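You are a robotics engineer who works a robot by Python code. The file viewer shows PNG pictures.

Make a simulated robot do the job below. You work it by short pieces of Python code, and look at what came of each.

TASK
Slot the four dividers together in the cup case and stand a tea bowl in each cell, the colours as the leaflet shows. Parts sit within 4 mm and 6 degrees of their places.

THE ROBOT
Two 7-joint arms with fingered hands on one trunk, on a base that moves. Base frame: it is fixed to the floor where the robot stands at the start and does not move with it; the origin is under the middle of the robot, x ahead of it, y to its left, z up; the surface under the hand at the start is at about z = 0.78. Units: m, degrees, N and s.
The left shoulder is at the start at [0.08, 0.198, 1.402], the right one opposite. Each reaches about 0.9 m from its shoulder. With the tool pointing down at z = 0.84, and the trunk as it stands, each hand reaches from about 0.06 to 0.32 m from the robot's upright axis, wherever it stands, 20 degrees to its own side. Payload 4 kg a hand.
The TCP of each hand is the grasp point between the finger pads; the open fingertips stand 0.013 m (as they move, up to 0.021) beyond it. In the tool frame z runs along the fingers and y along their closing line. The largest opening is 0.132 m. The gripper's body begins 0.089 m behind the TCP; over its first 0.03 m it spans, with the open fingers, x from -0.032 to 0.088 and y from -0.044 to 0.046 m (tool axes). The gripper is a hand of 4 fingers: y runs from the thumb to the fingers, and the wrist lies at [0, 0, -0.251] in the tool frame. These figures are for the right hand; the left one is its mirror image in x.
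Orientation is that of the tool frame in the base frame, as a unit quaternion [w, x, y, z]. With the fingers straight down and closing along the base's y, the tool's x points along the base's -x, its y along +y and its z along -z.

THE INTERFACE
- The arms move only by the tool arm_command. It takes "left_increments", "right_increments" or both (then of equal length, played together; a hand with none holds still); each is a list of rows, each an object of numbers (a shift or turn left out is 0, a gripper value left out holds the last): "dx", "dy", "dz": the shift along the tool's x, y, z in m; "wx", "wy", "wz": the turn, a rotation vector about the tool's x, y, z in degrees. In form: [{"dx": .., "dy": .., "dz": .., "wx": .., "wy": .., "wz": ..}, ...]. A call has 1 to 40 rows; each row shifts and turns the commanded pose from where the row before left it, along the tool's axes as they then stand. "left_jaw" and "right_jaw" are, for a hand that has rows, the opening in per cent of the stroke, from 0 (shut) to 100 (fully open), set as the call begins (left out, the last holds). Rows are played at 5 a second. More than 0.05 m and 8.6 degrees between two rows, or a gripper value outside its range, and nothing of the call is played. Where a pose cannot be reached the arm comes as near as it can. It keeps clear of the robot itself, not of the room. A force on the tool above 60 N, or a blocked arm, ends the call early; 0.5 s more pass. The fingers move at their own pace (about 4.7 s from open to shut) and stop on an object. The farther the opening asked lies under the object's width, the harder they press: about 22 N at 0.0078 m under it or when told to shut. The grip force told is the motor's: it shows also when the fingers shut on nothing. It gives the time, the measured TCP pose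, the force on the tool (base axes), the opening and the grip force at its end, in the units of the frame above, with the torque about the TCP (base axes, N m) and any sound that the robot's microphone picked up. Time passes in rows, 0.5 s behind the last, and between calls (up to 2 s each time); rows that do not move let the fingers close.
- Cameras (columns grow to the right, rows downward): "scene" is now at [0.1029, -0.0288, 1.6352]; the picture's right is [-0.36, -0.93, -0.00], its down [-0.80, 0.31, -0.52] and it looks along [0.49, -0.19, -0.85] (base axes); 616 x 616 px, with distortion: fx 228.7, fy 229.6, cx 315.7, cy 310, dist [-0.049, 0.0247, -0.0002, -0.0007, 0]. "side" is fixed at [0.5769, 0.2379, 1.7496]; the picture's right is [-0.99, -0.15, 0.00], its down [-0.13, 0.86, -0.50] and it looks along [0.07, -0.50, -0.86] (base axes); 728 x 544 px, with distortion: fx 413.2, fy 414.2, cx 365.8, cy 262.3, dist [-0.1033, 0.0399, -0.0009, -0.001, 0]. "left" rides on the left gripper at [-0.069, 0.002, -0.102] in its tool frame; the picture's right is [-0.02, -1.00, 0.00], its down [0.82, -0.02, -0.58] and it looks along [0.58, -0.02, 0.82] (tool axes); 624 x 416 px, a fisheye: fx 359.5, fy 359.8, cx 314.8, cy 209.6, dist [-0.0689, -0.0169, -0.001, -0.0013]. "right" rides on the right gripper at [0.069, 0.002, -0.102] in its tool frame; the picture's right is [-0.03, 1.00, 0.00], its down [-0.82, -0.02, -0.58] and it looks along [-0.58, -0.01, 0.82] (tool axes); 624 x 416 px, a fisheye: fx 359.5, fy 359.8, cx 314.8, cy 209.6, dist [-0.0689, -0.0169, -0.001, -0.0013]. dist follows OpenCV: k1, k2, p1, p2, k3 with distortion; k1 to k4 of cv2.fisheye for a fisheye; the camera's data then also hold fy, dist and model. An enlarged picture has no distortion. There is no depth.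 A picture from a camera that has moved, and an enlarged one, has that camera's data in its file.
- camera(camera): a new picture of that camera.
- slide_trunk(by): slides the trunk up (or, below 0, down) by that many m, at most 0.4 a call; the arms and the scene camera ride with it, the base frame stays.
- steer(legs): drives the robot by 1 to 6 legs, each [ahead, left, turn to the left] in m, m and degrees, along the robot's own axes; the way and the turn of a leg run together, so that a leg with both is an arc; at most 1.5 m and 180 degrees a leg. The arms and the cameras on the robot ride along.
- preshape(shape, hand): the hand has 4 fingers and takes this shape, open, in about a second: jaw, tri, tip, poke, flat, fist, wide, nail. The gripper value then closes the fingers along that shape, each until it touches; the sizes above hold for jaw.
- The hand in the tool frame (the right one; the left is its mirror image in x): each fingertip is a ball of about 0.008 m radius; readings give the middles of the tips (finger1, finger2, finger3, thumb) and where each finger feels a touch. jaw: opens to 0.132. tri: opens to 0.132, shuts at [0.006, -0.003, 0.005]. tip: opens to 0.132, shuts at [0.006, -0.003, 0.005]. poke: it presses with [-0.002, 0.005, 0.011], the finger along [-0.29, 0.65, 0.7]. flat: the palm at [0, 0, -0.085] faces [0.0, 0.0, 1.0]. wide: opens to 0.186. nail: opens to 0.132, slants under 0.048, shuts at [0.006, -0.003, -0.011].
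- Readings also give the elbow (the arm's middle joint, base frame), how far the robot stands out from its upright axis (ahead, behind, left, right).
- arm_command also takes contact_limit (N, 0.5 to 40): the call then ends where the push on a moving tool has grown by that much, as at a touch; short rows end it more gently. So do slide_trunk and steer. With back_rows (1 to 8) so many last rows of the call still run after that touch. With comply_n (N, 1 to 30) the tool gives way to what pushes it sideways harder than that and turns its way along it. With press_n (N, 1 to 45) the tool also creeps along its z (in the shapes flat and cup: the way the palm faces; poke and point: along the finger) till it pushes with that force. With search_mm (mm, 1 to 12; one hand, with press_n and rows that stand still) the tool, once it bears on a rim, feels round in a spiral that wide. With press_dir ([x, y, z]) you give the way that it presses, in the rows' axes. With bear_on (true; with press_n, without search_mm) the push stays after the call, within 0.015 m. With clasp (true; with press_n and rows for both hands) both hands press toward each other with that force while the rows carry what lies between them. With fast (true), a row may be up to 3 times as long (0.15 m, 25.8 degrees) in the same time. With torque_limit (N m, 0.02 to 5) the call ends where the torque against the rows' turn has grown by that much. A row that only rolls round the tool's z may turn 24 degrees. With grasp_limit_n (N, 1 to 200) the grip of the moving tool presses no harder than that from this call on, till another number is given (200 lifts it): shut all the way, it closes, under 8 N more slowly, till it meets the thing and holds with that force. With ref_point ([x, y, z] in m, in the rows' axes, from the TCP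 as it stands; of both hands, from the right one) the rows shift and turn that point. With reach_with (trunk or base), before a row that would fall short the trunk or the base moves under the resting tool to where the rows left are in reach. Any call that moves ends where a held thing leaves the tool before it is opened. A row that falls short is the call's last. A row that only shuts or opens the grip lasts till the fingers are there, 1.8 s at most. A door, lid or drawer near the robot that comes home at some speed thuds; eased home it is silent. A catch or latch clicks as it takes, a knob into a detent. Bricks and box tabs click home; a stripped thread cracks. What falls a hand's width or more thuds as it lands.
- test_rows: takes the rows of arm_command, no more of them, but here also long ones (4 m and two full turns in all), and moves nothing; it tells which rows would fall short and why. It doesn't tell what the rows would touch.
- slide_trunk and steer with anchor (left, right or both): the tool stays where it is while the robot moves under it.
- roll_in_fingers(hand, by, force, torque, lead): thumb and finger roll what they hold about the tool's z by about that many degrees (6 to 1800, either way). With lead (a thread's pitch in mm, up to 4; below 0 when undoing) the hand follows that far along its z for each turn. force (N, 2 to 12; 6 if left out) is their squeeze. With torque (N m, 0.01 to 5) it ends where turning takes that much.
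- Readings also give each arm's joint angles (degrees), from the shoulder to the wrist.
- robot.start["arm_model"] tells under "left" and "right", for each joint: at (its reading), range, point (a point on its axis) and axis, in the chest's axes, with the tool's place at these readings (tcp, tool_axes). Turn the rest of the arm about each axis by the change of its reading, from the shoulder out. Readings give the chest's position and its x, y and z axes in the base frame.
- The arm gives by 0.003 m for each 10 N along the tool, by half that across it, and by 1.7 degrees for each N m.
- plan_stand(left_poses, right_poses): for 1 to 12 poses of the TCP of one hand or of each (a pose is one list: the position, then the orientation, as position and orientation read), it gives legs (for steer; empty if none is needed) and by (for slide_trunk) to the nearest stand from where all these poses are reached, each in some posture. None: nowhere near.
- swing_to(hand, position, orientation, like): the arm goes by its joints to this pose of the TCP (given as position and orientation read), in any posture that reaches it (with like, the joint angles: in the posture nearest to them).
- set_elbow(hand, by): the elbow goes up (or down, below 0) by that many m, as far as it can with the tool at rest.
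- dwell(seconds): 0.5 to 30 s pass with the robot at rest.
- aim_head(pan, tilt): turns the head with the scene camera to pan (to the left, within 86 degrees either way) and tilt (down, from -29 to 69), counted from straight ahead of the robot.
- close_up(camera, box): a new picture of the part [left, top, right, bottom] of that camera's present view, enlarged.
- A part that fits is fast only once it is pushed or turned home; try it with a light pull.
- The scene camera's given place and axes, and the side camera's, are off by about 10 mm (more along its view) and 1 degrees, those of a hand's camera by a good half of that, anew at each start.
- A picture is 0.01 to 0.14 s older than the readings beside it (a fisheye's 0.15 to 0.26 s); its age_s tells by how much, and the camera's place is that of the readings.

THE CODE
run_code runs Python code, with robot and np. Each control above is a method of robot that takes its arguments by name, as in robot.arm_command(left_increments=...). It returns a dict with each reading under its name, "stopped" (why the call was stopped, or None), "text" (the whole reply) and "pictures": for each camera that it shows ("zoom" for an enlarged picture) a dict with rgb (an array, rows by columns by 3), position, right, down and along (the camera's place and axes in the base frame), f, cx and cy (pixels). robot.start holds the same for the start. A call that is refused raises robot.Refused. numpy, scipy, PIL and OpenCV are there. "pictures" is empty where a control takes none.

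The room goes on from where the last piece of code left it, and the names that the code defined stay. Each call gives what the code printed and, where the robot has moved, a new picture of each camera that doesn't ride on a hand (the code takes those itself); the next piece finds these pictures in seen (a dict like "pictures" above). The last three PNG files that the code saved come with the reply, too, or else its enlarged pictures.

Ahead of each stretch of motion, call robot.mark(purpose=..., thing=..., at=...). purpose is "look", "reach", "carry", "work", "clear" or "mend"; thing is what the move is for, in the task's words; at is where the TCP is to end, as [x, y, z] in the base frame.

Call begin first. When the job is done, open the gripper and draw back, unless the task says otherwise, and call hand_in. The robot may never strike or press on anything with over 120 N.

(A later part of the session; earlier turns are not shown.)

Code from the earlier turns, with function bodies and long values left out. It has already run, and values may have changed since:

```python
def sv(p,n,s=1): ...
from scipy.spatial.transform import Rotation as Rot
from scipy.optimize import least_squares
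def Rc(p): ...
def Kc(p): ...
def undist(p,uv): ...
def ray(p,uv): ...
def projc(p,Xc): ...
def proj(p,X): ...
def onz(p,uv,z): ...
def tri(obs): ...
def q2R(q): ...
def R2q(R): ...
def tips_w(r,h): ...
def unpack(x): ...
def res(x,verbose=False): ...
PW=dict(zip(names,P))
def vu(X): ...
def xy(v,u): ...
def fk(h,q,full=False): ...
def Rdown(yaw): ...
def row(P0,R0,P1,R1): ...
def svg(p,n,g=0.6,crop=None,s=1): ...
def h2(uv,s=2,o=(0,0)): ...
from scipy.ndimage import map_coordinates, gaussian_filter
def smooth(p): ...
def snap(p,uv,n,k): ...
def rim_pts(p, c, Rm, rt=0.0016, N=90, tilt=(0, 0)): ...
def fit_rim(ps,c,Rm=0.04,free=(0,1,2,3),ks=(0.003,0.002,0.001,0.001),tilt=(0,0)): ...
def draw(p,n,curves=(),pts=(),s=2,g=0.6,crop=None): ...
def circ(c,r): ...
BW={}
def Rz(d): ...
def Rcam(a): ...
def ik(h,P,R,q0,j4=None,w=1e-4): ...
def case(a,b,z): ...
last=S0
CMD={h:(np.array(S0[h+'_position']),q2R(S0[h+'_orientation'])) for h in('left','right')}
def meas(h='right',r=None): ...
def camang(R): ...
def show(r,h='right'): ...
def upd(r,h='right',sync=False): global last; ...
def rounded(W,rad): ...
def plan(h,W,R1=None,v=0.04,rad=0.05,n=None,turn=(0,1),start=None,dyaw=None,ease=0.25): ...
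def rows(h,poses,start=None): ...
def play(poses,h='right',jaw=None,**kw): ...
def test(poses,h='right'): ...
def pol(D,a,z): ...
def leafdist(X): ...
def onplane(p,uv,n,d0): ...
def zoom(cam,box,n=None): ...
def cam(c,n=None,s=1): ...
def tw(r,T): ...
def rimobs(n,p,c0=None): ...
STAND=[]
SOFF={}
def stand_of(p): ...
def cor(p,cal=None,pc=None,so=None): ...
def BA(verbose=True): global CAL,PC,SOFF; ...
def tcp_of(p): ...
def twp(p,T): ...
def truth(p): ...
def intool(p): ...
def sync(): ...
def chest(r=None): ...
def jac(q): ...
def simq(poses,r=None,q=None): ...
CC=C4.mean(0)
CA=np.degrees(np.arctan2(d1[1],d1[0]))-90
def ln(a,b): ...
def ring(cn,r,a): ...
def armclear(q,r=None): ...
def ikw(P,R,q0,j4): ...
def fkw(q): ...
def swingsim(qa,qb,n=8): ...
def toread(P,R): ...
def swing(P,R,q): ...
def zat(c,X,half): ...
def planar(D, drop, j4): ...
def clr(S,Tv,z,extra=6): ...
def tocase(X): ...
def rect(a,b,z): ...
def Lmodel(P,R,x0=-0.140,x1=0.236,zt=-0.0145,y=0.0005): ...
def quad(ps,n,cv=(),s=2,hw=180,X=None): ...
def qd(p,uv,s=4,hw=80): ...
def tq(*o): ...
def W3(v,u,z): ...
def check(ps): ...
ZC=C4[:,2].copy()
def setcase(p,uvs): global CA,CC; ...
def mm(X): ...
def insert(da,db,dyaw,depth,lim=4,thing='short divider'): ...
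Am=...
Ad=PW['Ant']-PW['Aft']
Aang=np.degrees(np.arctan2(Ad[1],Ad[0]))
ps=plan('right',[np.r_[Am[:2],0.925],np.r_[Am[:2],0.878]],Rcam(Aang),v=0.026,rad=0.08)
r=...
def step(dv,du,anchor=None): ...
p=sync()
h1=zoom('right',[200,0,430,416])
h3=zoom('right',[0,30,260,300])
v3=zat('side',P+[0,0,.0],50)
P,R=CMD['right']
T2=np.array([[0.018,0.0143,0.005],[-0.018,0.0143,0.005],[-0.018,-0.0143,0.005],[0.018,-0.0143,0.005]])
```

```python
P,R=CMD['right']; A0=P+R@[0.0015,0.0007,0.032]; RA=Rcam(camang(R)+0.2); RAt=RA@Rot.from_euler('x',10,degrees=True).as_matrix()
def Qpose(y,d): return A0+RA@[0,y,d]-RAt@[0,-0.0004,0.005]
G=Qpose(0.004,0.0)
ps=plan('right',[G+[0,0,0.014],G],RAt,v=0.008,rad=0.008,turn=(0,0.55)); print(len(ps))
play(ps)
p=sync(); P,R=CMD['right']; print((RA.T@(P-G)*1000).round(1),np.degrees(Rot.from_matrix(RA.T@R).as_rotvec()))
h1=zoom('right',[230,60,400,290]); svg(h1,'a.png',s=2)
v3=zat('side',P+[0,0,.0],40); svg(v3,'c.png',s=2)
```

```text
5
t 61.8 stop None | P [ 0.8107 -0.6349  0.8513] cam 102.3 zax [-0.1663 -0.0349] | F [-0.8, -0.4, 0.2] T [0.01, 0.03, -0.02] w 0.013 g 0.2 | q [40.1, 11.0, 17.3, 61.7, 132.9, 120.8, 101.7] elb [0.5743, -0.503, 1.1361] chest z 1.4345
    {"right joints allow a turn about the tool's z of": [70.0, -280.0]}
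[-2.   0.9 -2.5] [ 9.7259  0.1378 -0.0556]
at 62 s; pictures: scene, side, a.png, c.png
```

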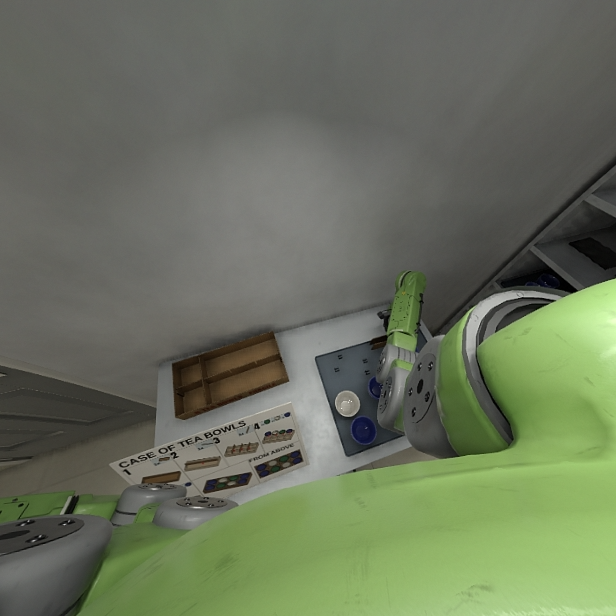

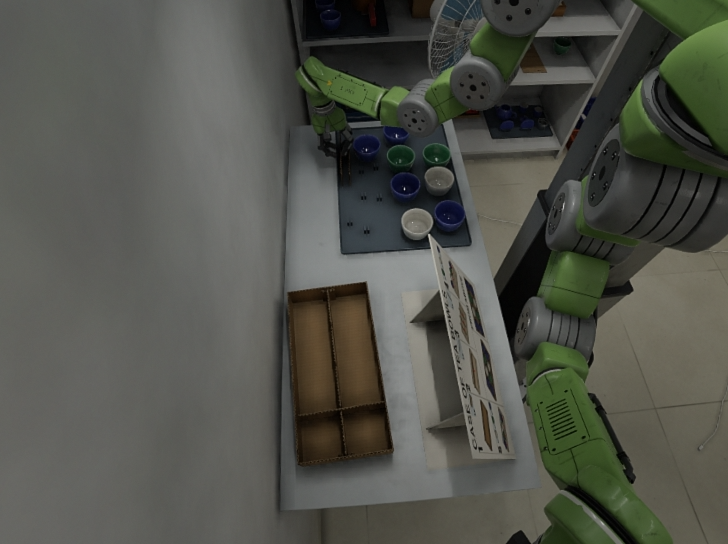

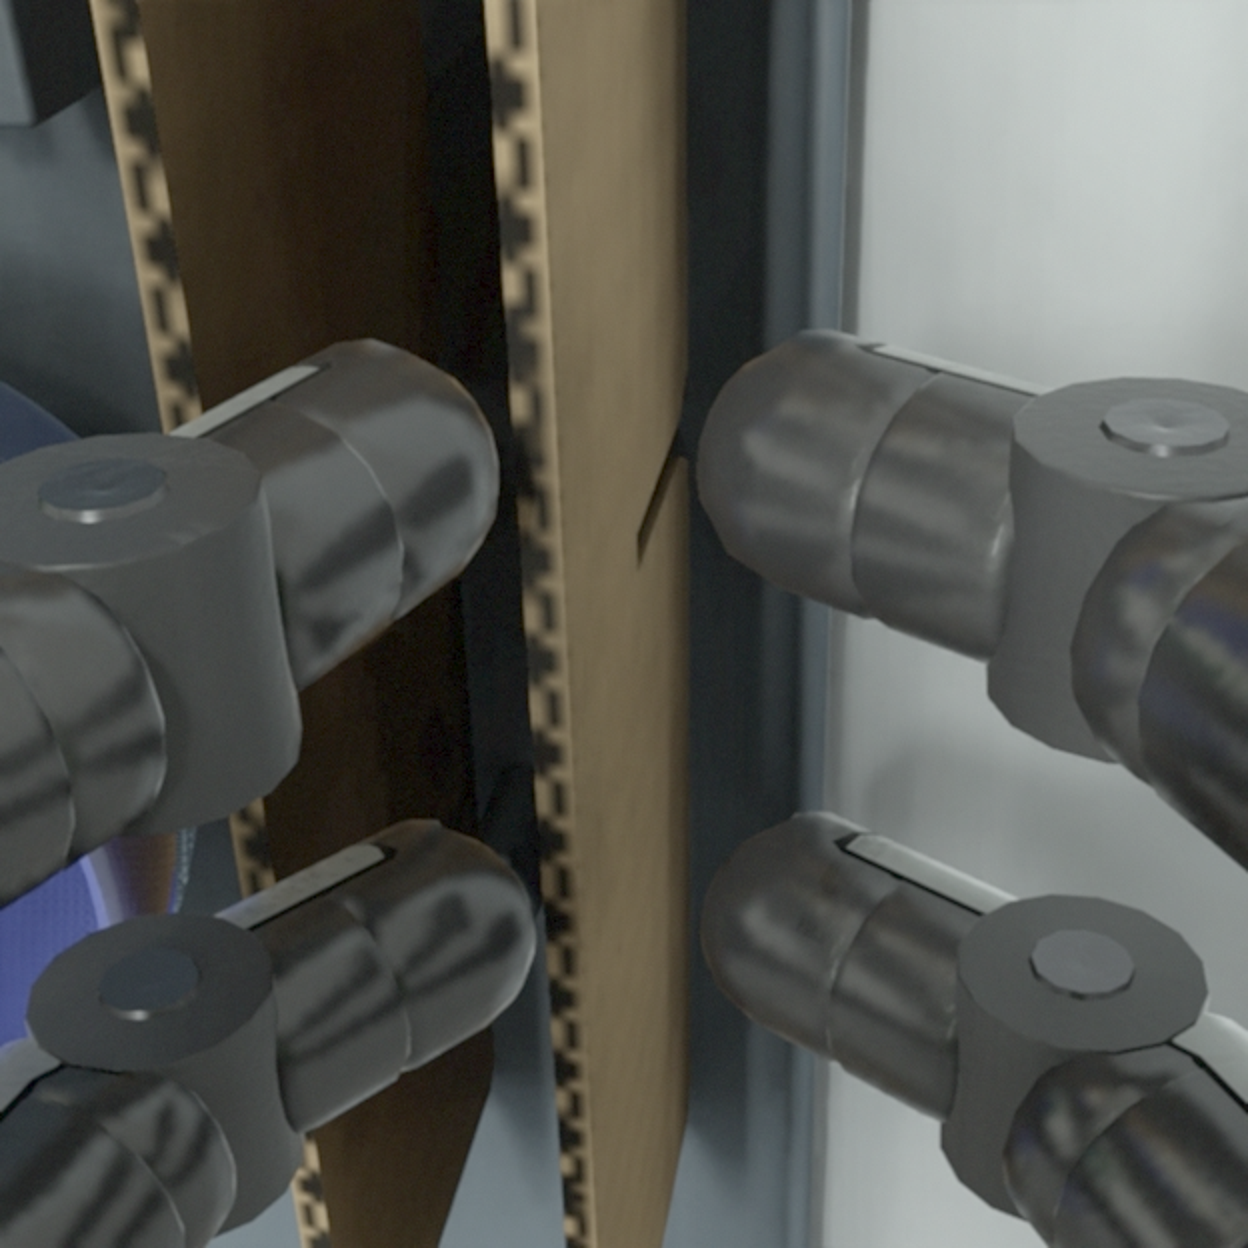

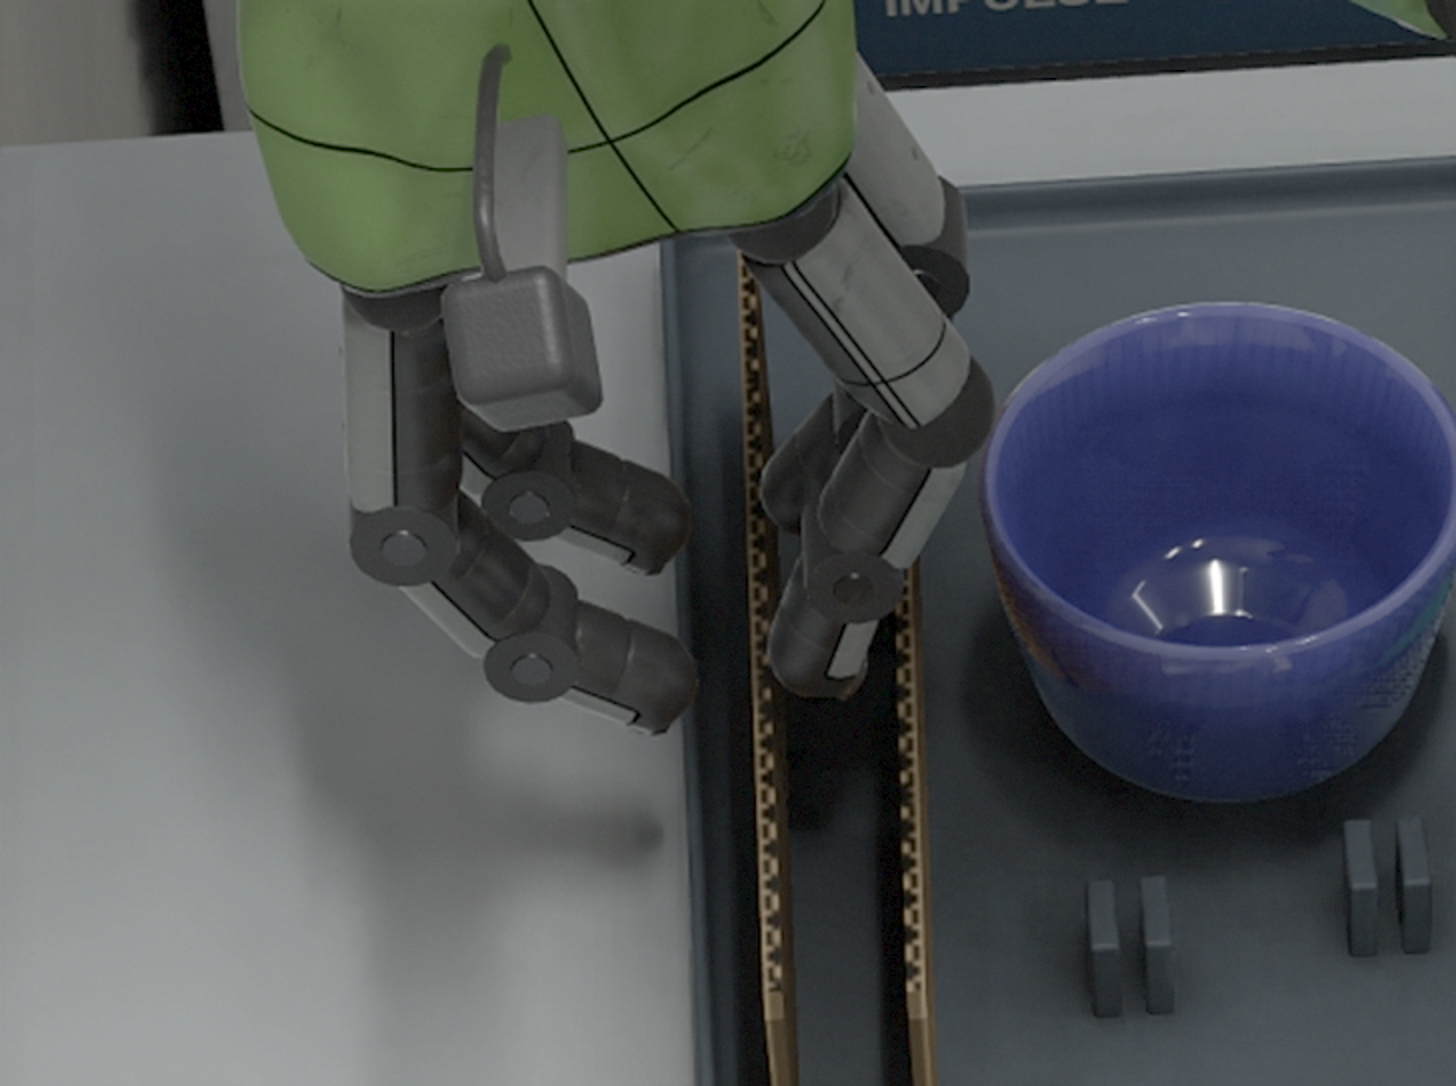

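```python
P,R=CMD['right']
ps=[(P+RA@[x,y,d],R) for x,y,d in((0.0005,0.0005,0.002),(0.001,0.002,0.005),(0.001,0.0042,0.008))]
play(ps)
h1=zoom('right',[230,60,400,290]); svg(h1,'b.png',s=1.5)
ps=[(P+RA@[0.001,0.0044,d],R) for d in(0.009,0.011,0.012,0.012)]
play(ps,jaw=0)
p=sync(); P,R=CMD['right']; print((RA.T@(P-A0)*1000).round(1),np.degrees(Rot.from_matrix(RA.T@R).as_rotvec()))
h1=zoom('right',[200,0,430,416]); svg(h1,'a.png',s=2)
v3=zat('side',P+[0,0,.0],45); svg(v3,'c.png',s=2)
```

```text
t 62.8 stop None | P [ 0.8156 -0.6321  0.8458] cam 102.3 zax [-0.1663 -0.0349] | F [0.1, 1.0, -0.1] T [-0.01, 0.01, -0.01] w 0.013 g 0.0 | q [39.8, 12.4, 15.8, 60.3, 134.2, 118.5, 103.5] elb [0.5771, -0.5017, 1.1346] chest z 1.4345
    {"right joints allow a turn about the tool's z of": [70.0, -280.0]}
t 64.0 stop None | P [ 0.8161 -0.6329  0.8415] cam 102.3 zax [-0.1663 -0.0349] | F [0.6, -0.6, 0.5] T [0.02, 0.01, -0.01] w 0.0 g 22.1 | q [39.6, 12.8, 15.1, 59.8, 134.8, 117.6, 104.3] elb [0.5786, -0.5017, 1.1384] chest z 1.4345
    {'right_touch': [[0.0177, 0.0025, 0.0038], [-0.0179, 0.0026, 0.0056], [-0.0171, -0.0008, 0.0048], [0.0183, -0.0006, 0.0044]], "right joints allow a turn about the tool's z of": [70.0, -280.0]}
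[-0.3 11.2  4. ] [9.7631 0.0275 0.005 ]
at 64 s; pictures: scene, side, b.png, a.png, c.png
```

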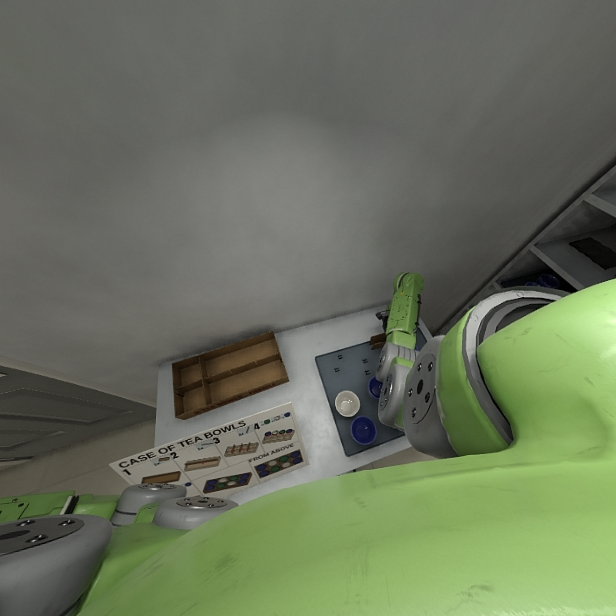

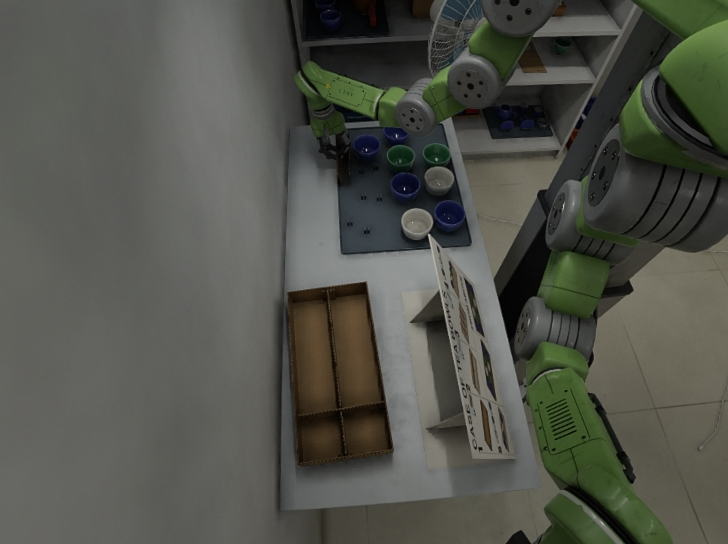

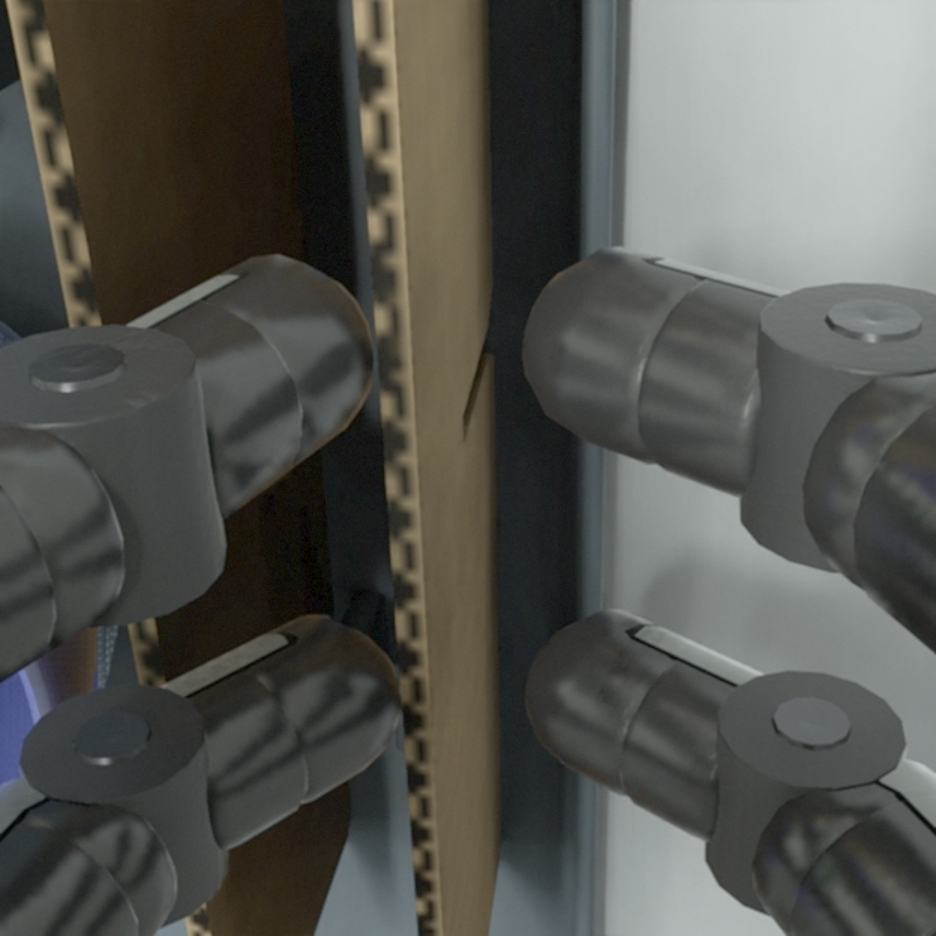

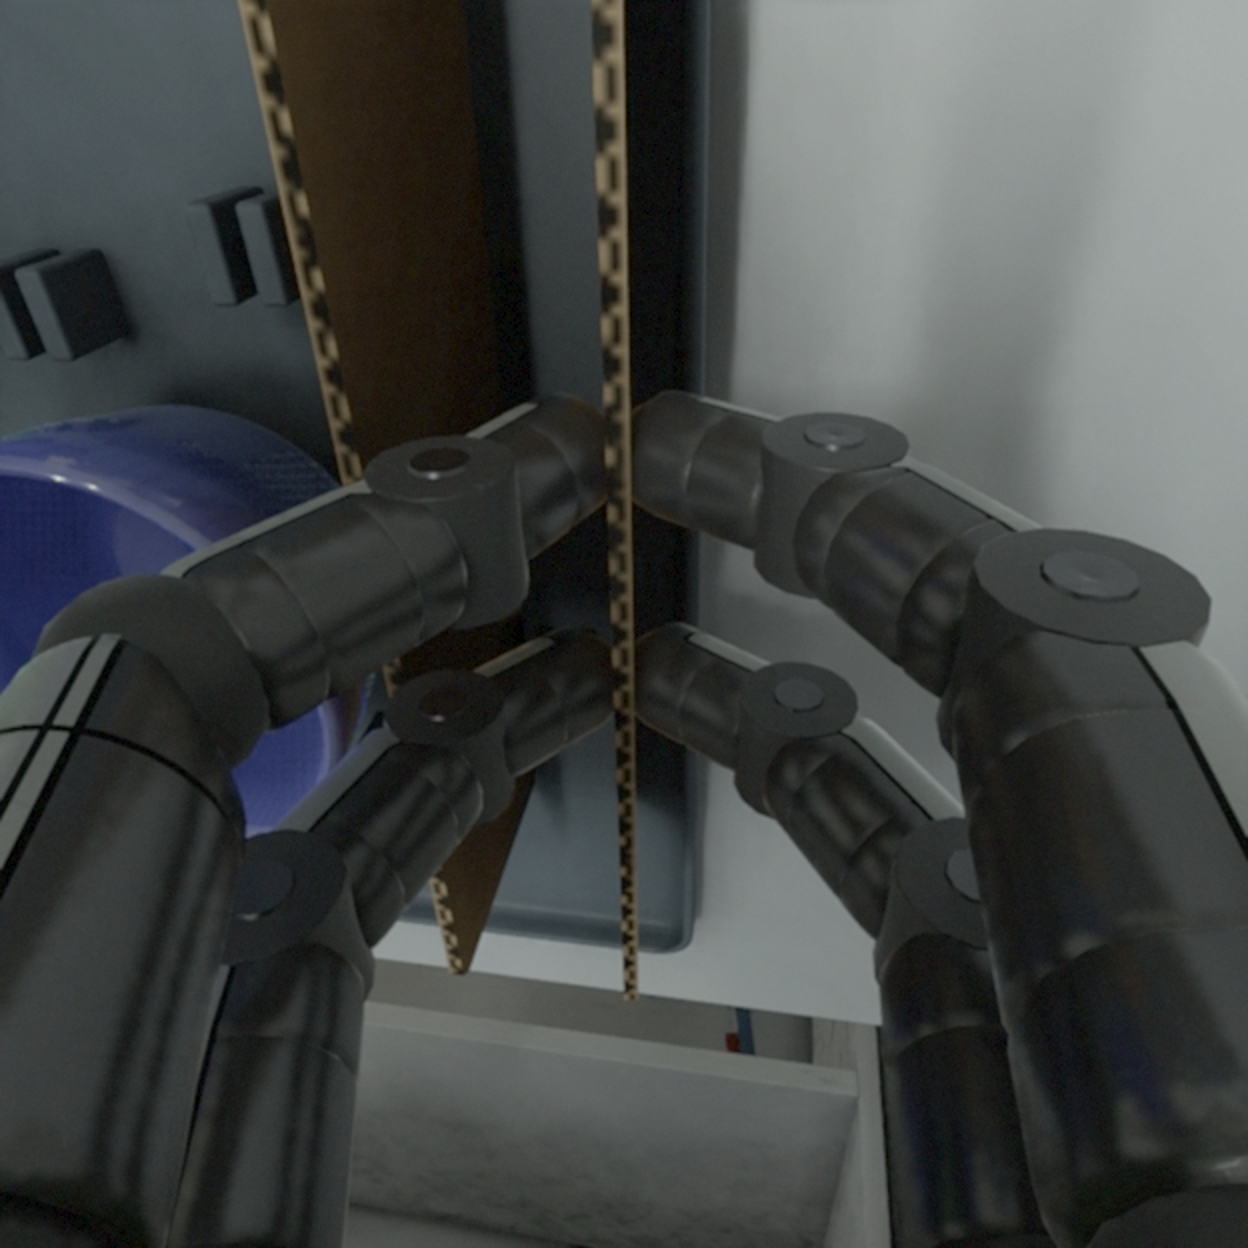

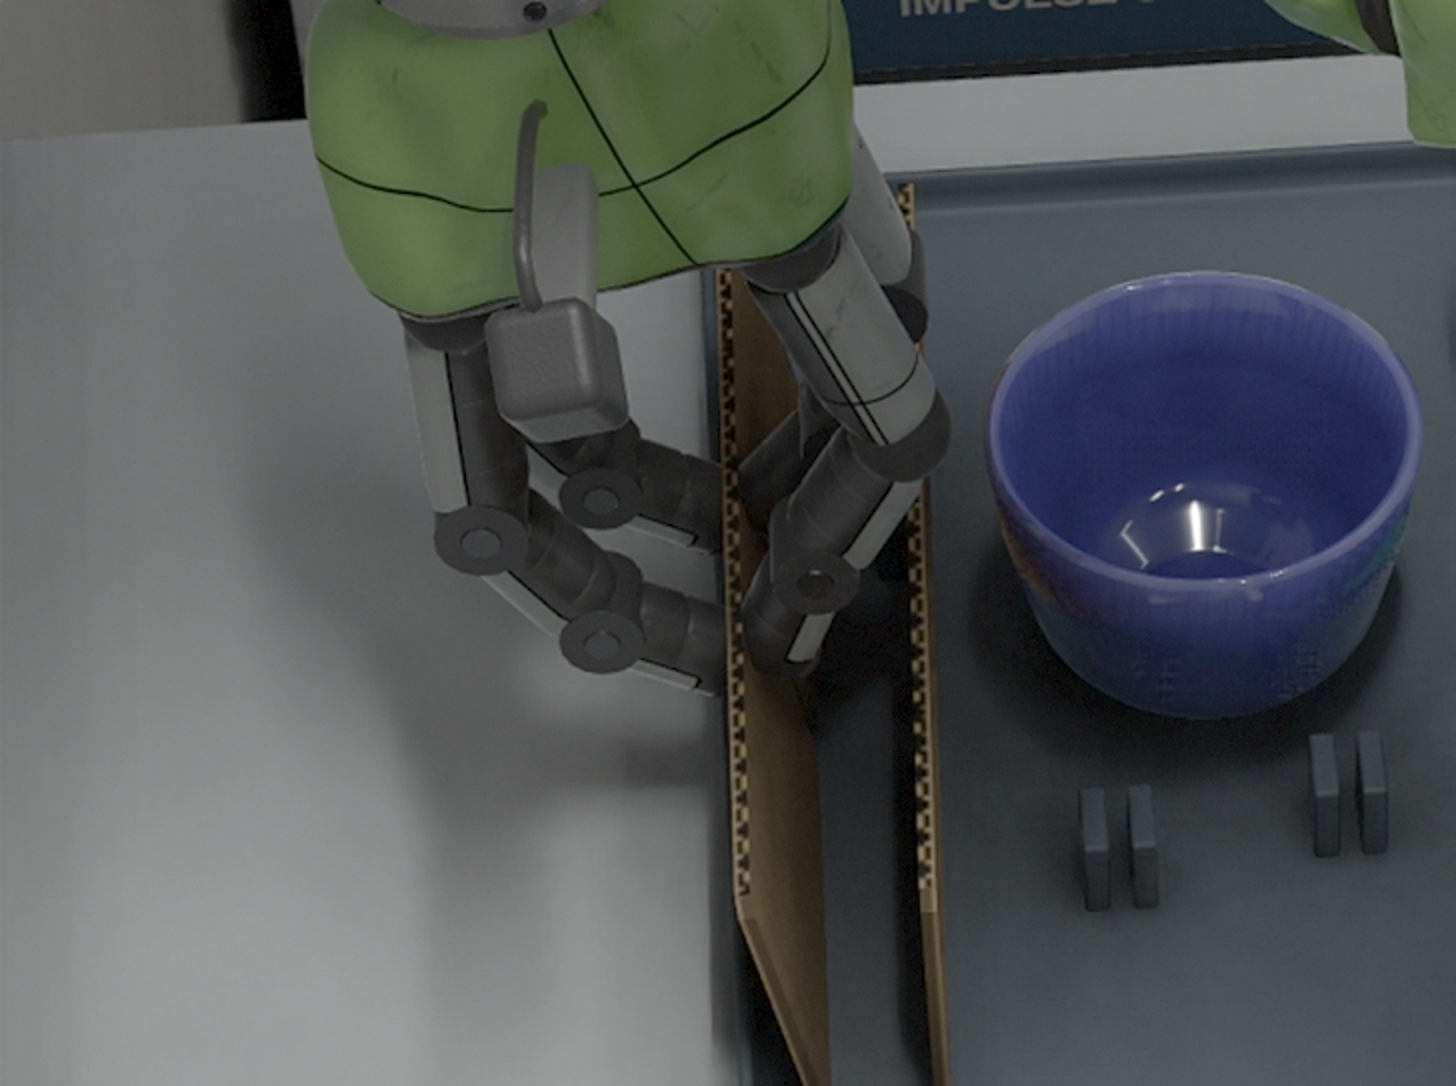

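```python
def fitcase(p):
    a=p['rgb'].astype(float)+4; ch=np.clip((a[...,0]-a[...,2])/(a[...,0]+a[...,2]),0,0.15)*1500
    q=cor(p); q['_s']=np.repeat(gaussian_filter(ch,0.8)[...,None],3,2)
    cs=np.array([(1,-1),(-1,-1),(-1,1),(1,1)])*[.0973,.1932]; pts=[];dirs=[]
    cc=tocase(q['position'])[0]
    for i in range(4):
        A_,B_=cs[i],cs[(i+1)%4]; m=(A_+B_)/2; vis=(cc[:2]-m)@m>0
        for t in np.linspace(0.05,0.95,25): pts.append(np.r_[A_+(B_-A_)*t,ZC[i]+(ZC[(i+1)%4]-ZC[i])*t-(0.0655 if vis else 0)]); dirs.append(np.r_[B_-A_,0])
    pts=np.array(pts);dirs=np.array(dirs); x=np.r_[CC[:2],CA]
    def pj(x,d=0): return proj(q,(pts+d)@Rz(x[2]).T+[x[0],x[1],0])
    for k in(10,5,3):
        uv=pj(x); t=pj(x,dirs*1e-3)-uv; n=np.c_[t[:,1],-t[:,0]]; n/=np.linalg.norm(n,axis=1,keepdims=True)
        s,ok=snap(q,uv,n,k); so=least_squares(lambda y:np.sum((pj(y)-s)*n,1)[ok],x,loss='cauchy',f_scale=.5,x_scale=[.001,.001,.3]); x=so.x
    return x,float(np.median(np.abs(so.fun))),int(ok.sum())
def updcase():
    global CC,CA
    v=zoom('side',[250,275,450,475]); x,e,k=fitcase(v); print('case moved',((x[:2]-CC[:2])*1000).round(1),round(x[2]-CA,2),round(e,2),k); CC=np.r_[x[:2],CC[2]]; CA=x[2]
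    s=zat('scene',case(0,0,0.83),65); y,e,k=fitcase(s); print('scene offset',((y[:2]-CC[:2])*1000).round(1),round(y[2]-CA,2),round(e,2),k); return v,s
updcase()
P,R=CMD['right']
E=onplane(intool(h1),h2([(608,10),(620,450),(631,997)]),[0,0,1],-0.002); print(E)
sl=np.polyfit(E[:,0],E[:,1],1); dy=sl[1]; dang=-np.degrees(sl[0]); dx=E[2,0]+0.0903; zt=0.002; print(dx,dy,dang)
RT=Rcam(CA+180-dang); T=case(0,0.0,0)-RT@[dx,dy,0]; T[2]=0.8468+0.008+0.058-zt
a=P+RA@[0,0.012,0]; a[2]=0.935
ps=plan('right',[a,np.r_[T[:2],0.935],T],RT,v=0.042,rad=[0.022,0.025],turn=(0.12,0.88),ease=0.25)
dn=[(T-[0,0,d],RT) for d in(0.03,0.07)]
if check(ps+dn):
    robot.mark(purpose='carry',thing='short divider',at=(T-[0,0,0.07]).tolist())
    play(ps)
    p=sync(); P,R=CMD['right']; print(mm(T),mm(P),camang(RT),camang(R),R[:,2])
    h1=zoom('right',[200,0,430,416]); svg(h1,'a.png',s=2)
    v1=zat('scene',case(0,0.0,0.85),45); svg(v1,'b.png',s=2)
    v2=zat('side',case(0,0.02,0.85),65); svg(v2,'c.png',s=2)
```

```text
case moved [-0.2  1. ] 0.17 0.5 100
scene offset [ 0.3 -0.6] 0.16 0.87 100
[[ 0.065   0.0011 -0.002 ]
 [ 0.0223  0.001  -0.002 ]
 [-0.0914  0.0001 -0.002 ]]
-0.0011056939293295348 0.0007242558379459326 -0.3850491791682253
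24 rows, clr 0.052 q end [-44.  31.   5.  45. 150.  97. 103.] every row is in reach
t 69.6 stop None | P [ 0.6956 -0.0016  0.9106] cam 197.72 zax [ 0.0046 -0.0033] | F [0.1, -0.4, -0.2] T [0.02, -0.02, -0.03] w 0.0 g 22.1 | q [-44.3, 23.6, 14.2, 58.0, 140.1, 117.8, 92.9] elb [0.5411, -0.269, 1.1701] chest z 1.4336
    {'right_touch': [[0.018, 0.0017, 0.0046], [-0.0181, 0.0024, 0.0057], [-0.0187, -0.0009, 0.005], [0.0184, -0.0008, 0.0038]], "right joints allow a turn about the tool's z of": [80.0, -270.0]}
[[-1.1, -0.7, 910.8]] [[-1.3, -0.9, 910.3]] 197.3769923186276 197.4737503505556 [ 0.0013 -0.004  -1.    ]
at 70 s; pictures: scene, side, a.png, b.png, c.png
```

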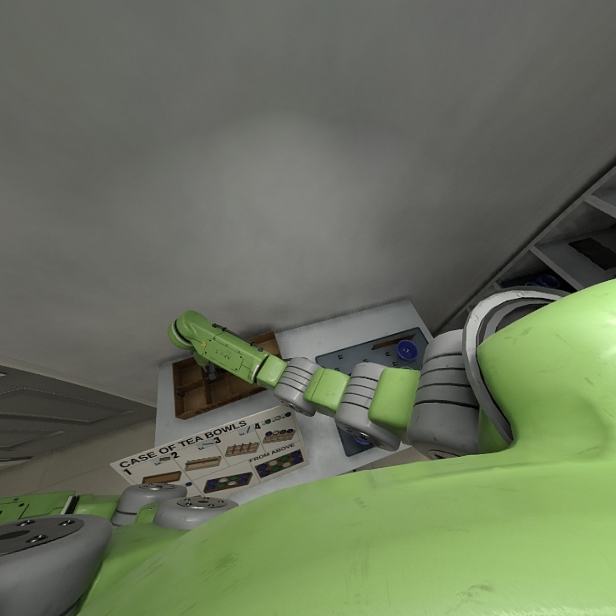

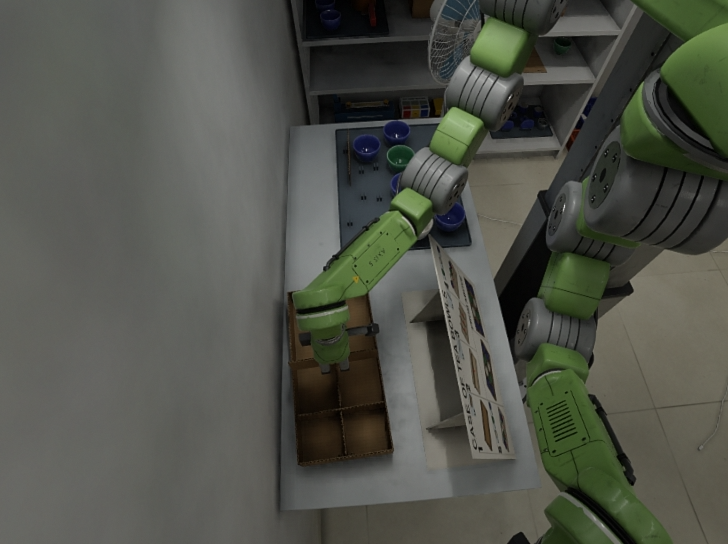

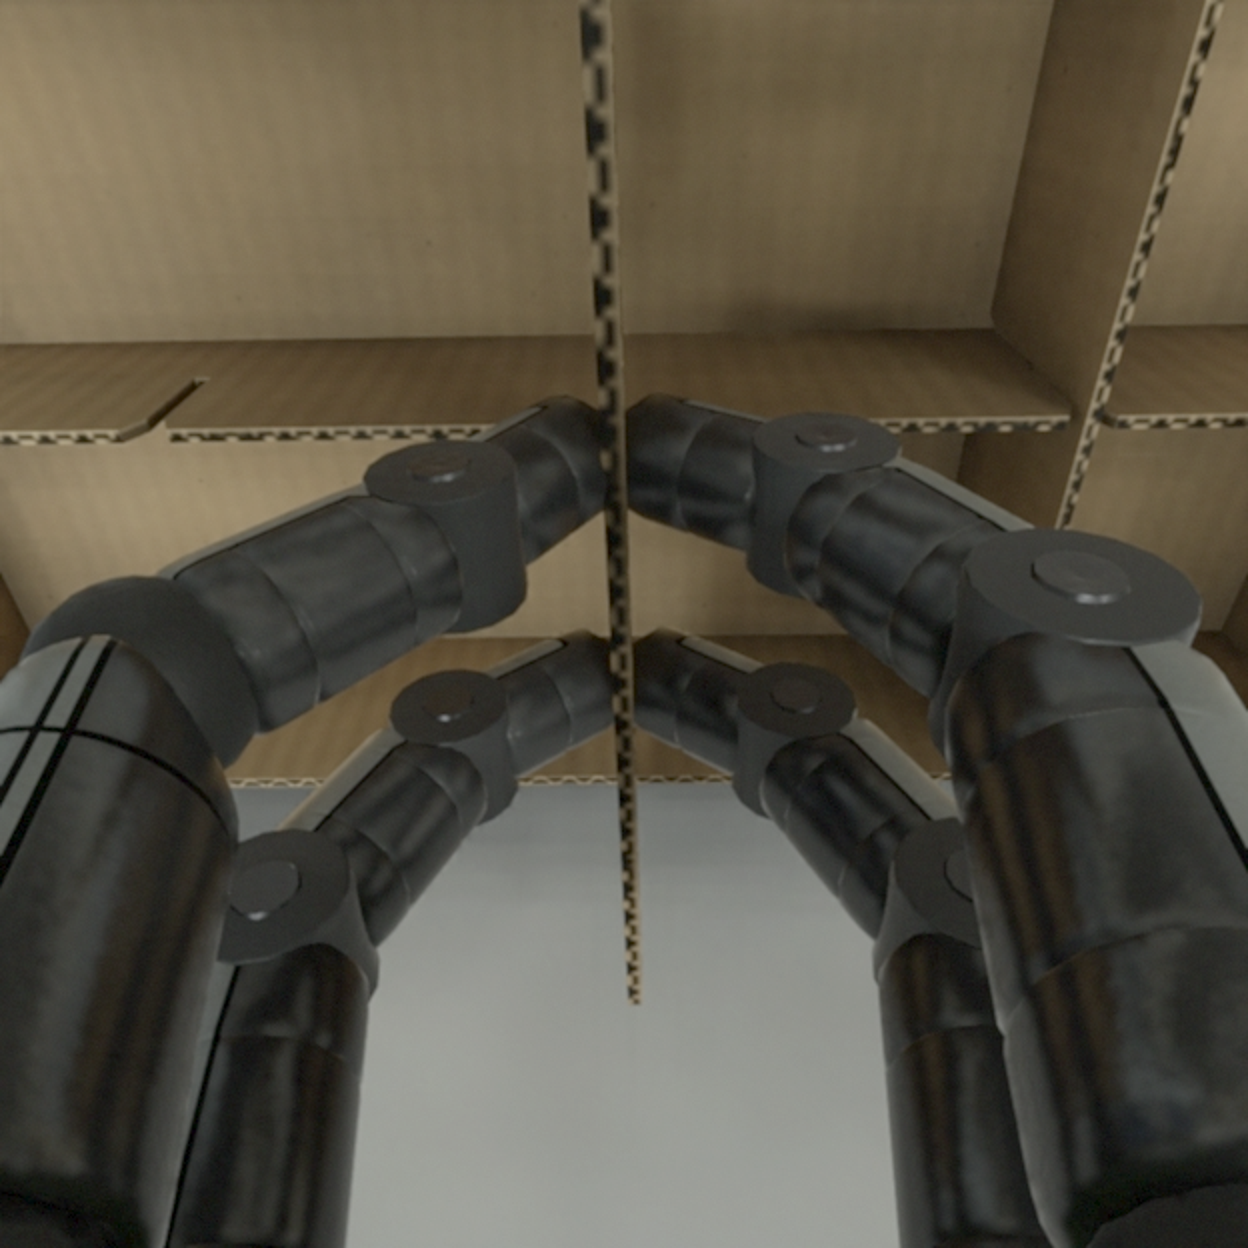

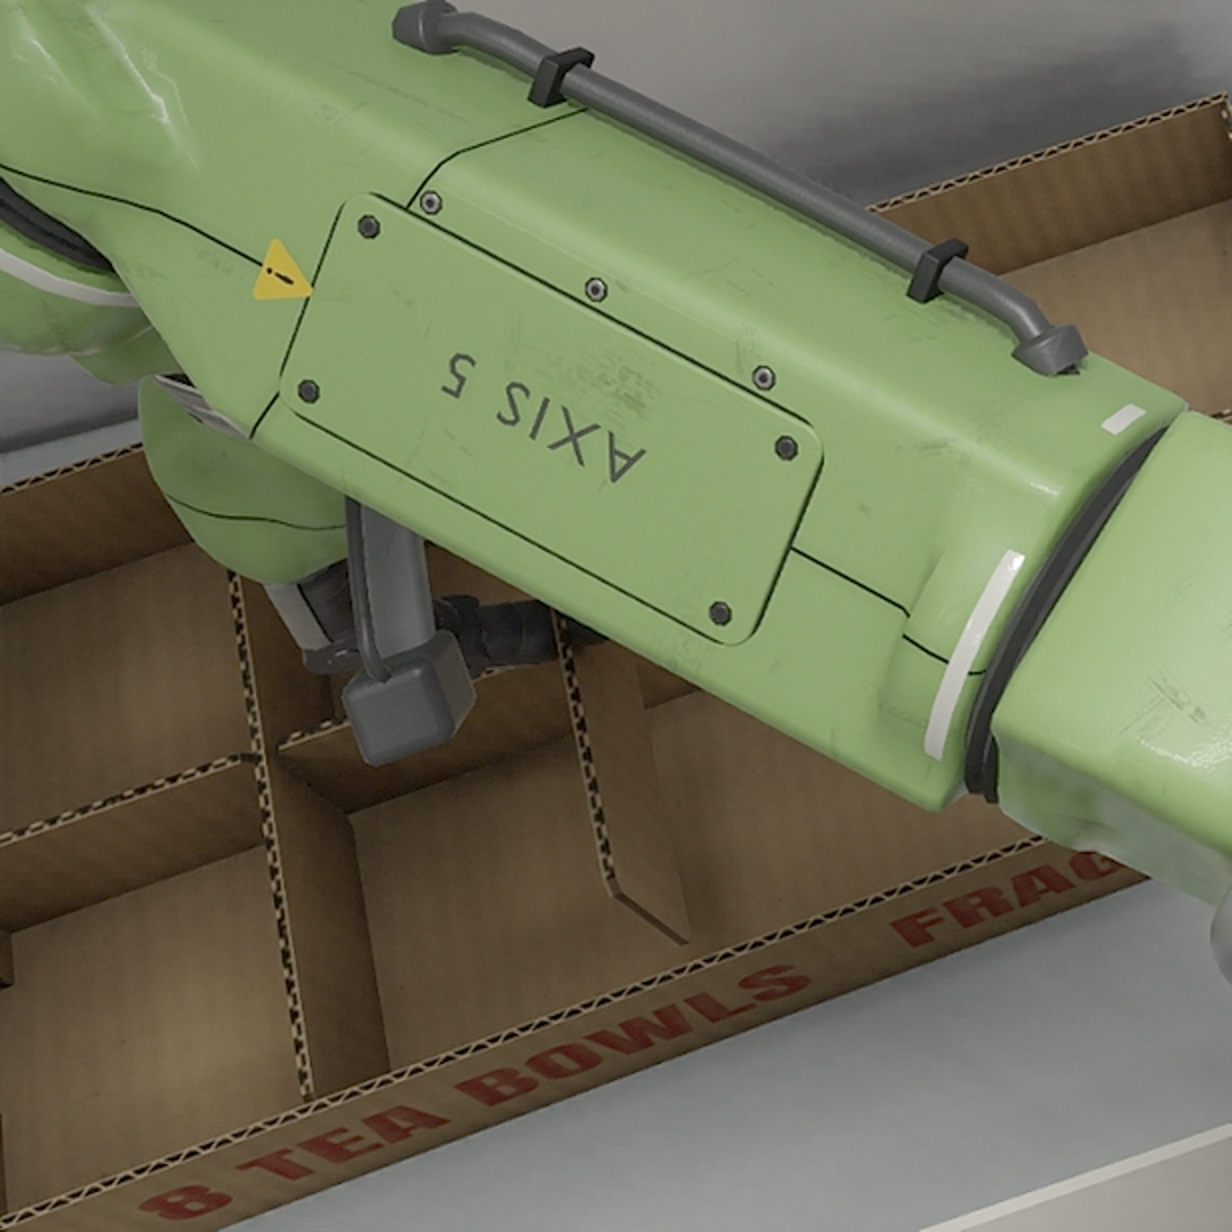

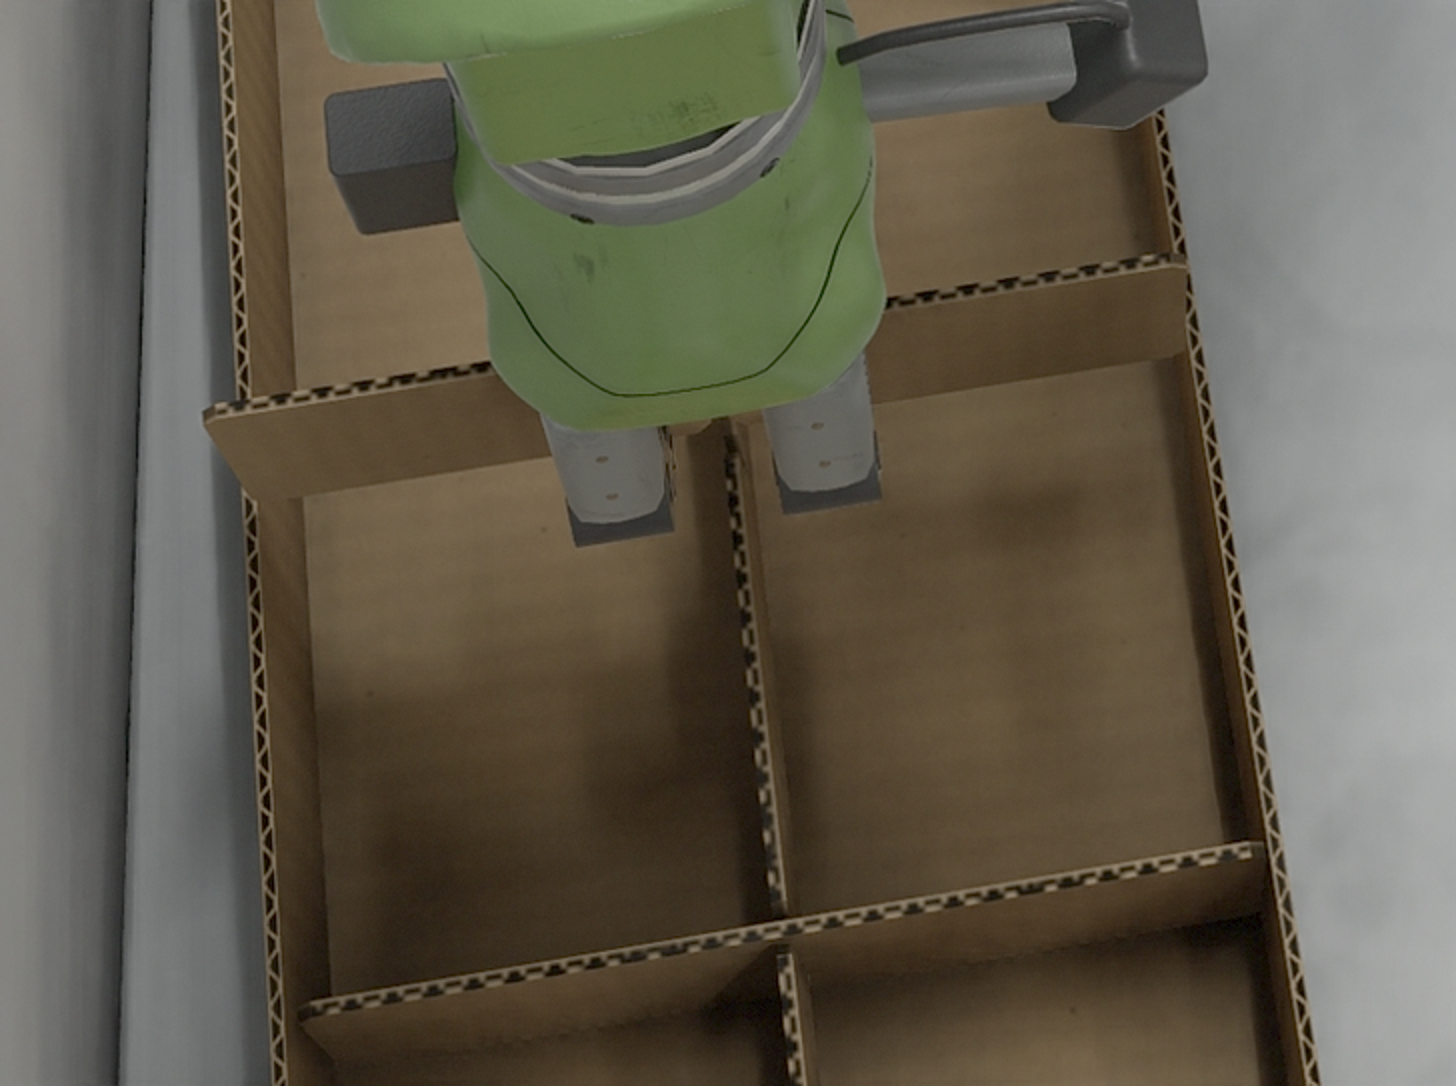

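```python
P,R=CMD['right']; ztop=P[2]+0.0035
print('side top',mm(onz(cor(v2),h2([(217,408),(1174,260)]),ztop)),'bottom left face',mm(onz(cor(v2),h2([(263,503),(1174,357)]),ztop-0.058)))
print('side long',mm(onz(cor(v2),h2([(733,470),(779,905)]),0.842)),'first short',mm(onz(cor(v2),h2([(314,1009),(1251,849)]),0.842)))
print('hand top',mm(onz(cor(h1),h2([(595,10),(613,450),(634,1003)]),ztop)),'slot3, slot1',mm(onz(cor(h1),h2([(145,436),(1092,422)]),0.842)))
print(tq((v1,h2((685,942))),(v2,h2((1184,347)))),tq((v1,h2((612,882))),(v2,h2((1174,260)))))
```

```text
side top [[90.6, 0.1, 913.8], [-90.7, -2.1, 913.8]] bottom left face [[91.8, 2.3, 855.8], [-91.1, -0.6, 855.8]]
side long [[-0.4, 5.3, 842.0], [-0.3, 90.2, 842.0]] first short [[89.4, 96.3, 842.0], [-91.8, 92.9, 842.0]]
hand top [[-66.3, -1.5, 913.8], [-24.3, -0.9, 913.8], [89.7, 0.5, 913.8]] slot3, slot1 [[2.6, -97.8, 842.0], [2.5, 93.8, 842.0]]
(array([-93.3,  -2.2, 856.7]), array([0.1, 0.1])) (array([-91.1,  -1.9, 913.7]), array([0.4, 0.4]))
at 70 s; pictures: none, as the robot has not moved
```

```python
insert(-0.0002,-0.0005,-0.8,0.072)
h1=zoom('right',[200,0,430,416]); svg(h1,'a.png',s=1.5)
v2=zat('side',case(0,0.02,0.85),65); svg(v2,'c.png',s=2)
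```

```text
16 rows, clr 0.049 q end [-44.  32.   3.  46. 151.  97. 104.] every row is in reach
t 73.5 stop stopped in row 16 (right hand): the force on the tool changed by as much as was asked; the commanded pose now lies on the row's line, as far along as the tool got | P [ 0.6985 -0.0019  0.8399] cam 196.91 zax [-0.0014 -0.0043] | F [0.2, -0.7, -0.1] T [-0.01, 0.0, 0.03] w 0.0 g 21.9 | q [-44.2, 30.0, 4.3, 48.4, 149.3, 99.5, 102.7] elb [0.5466, -0.2616, 1.1698] chest z 1.4322
    {'right_touch': [[0.0178, 0.0026, 0.0036], [-0.0175, 0.0022, 0.0055], [-0.0179, -0.001, 0.0052], [0.0185, -0.0005, 0.0034]], "right joints allow a turn about the tool's z of": [70.0, -280.0], 'stopped in row 16 (right hand)': "the force on the tool changed by as much as was asked; the commanded pose now lies on the row's line, as far along as the tool got"}
[[-2.0, -3.0, 841.5]] 196.6985650270061 [-0.002 -0.007 -1.   ] 0.046
at 73 s; pictures: scene, side, a.png, c.png
```

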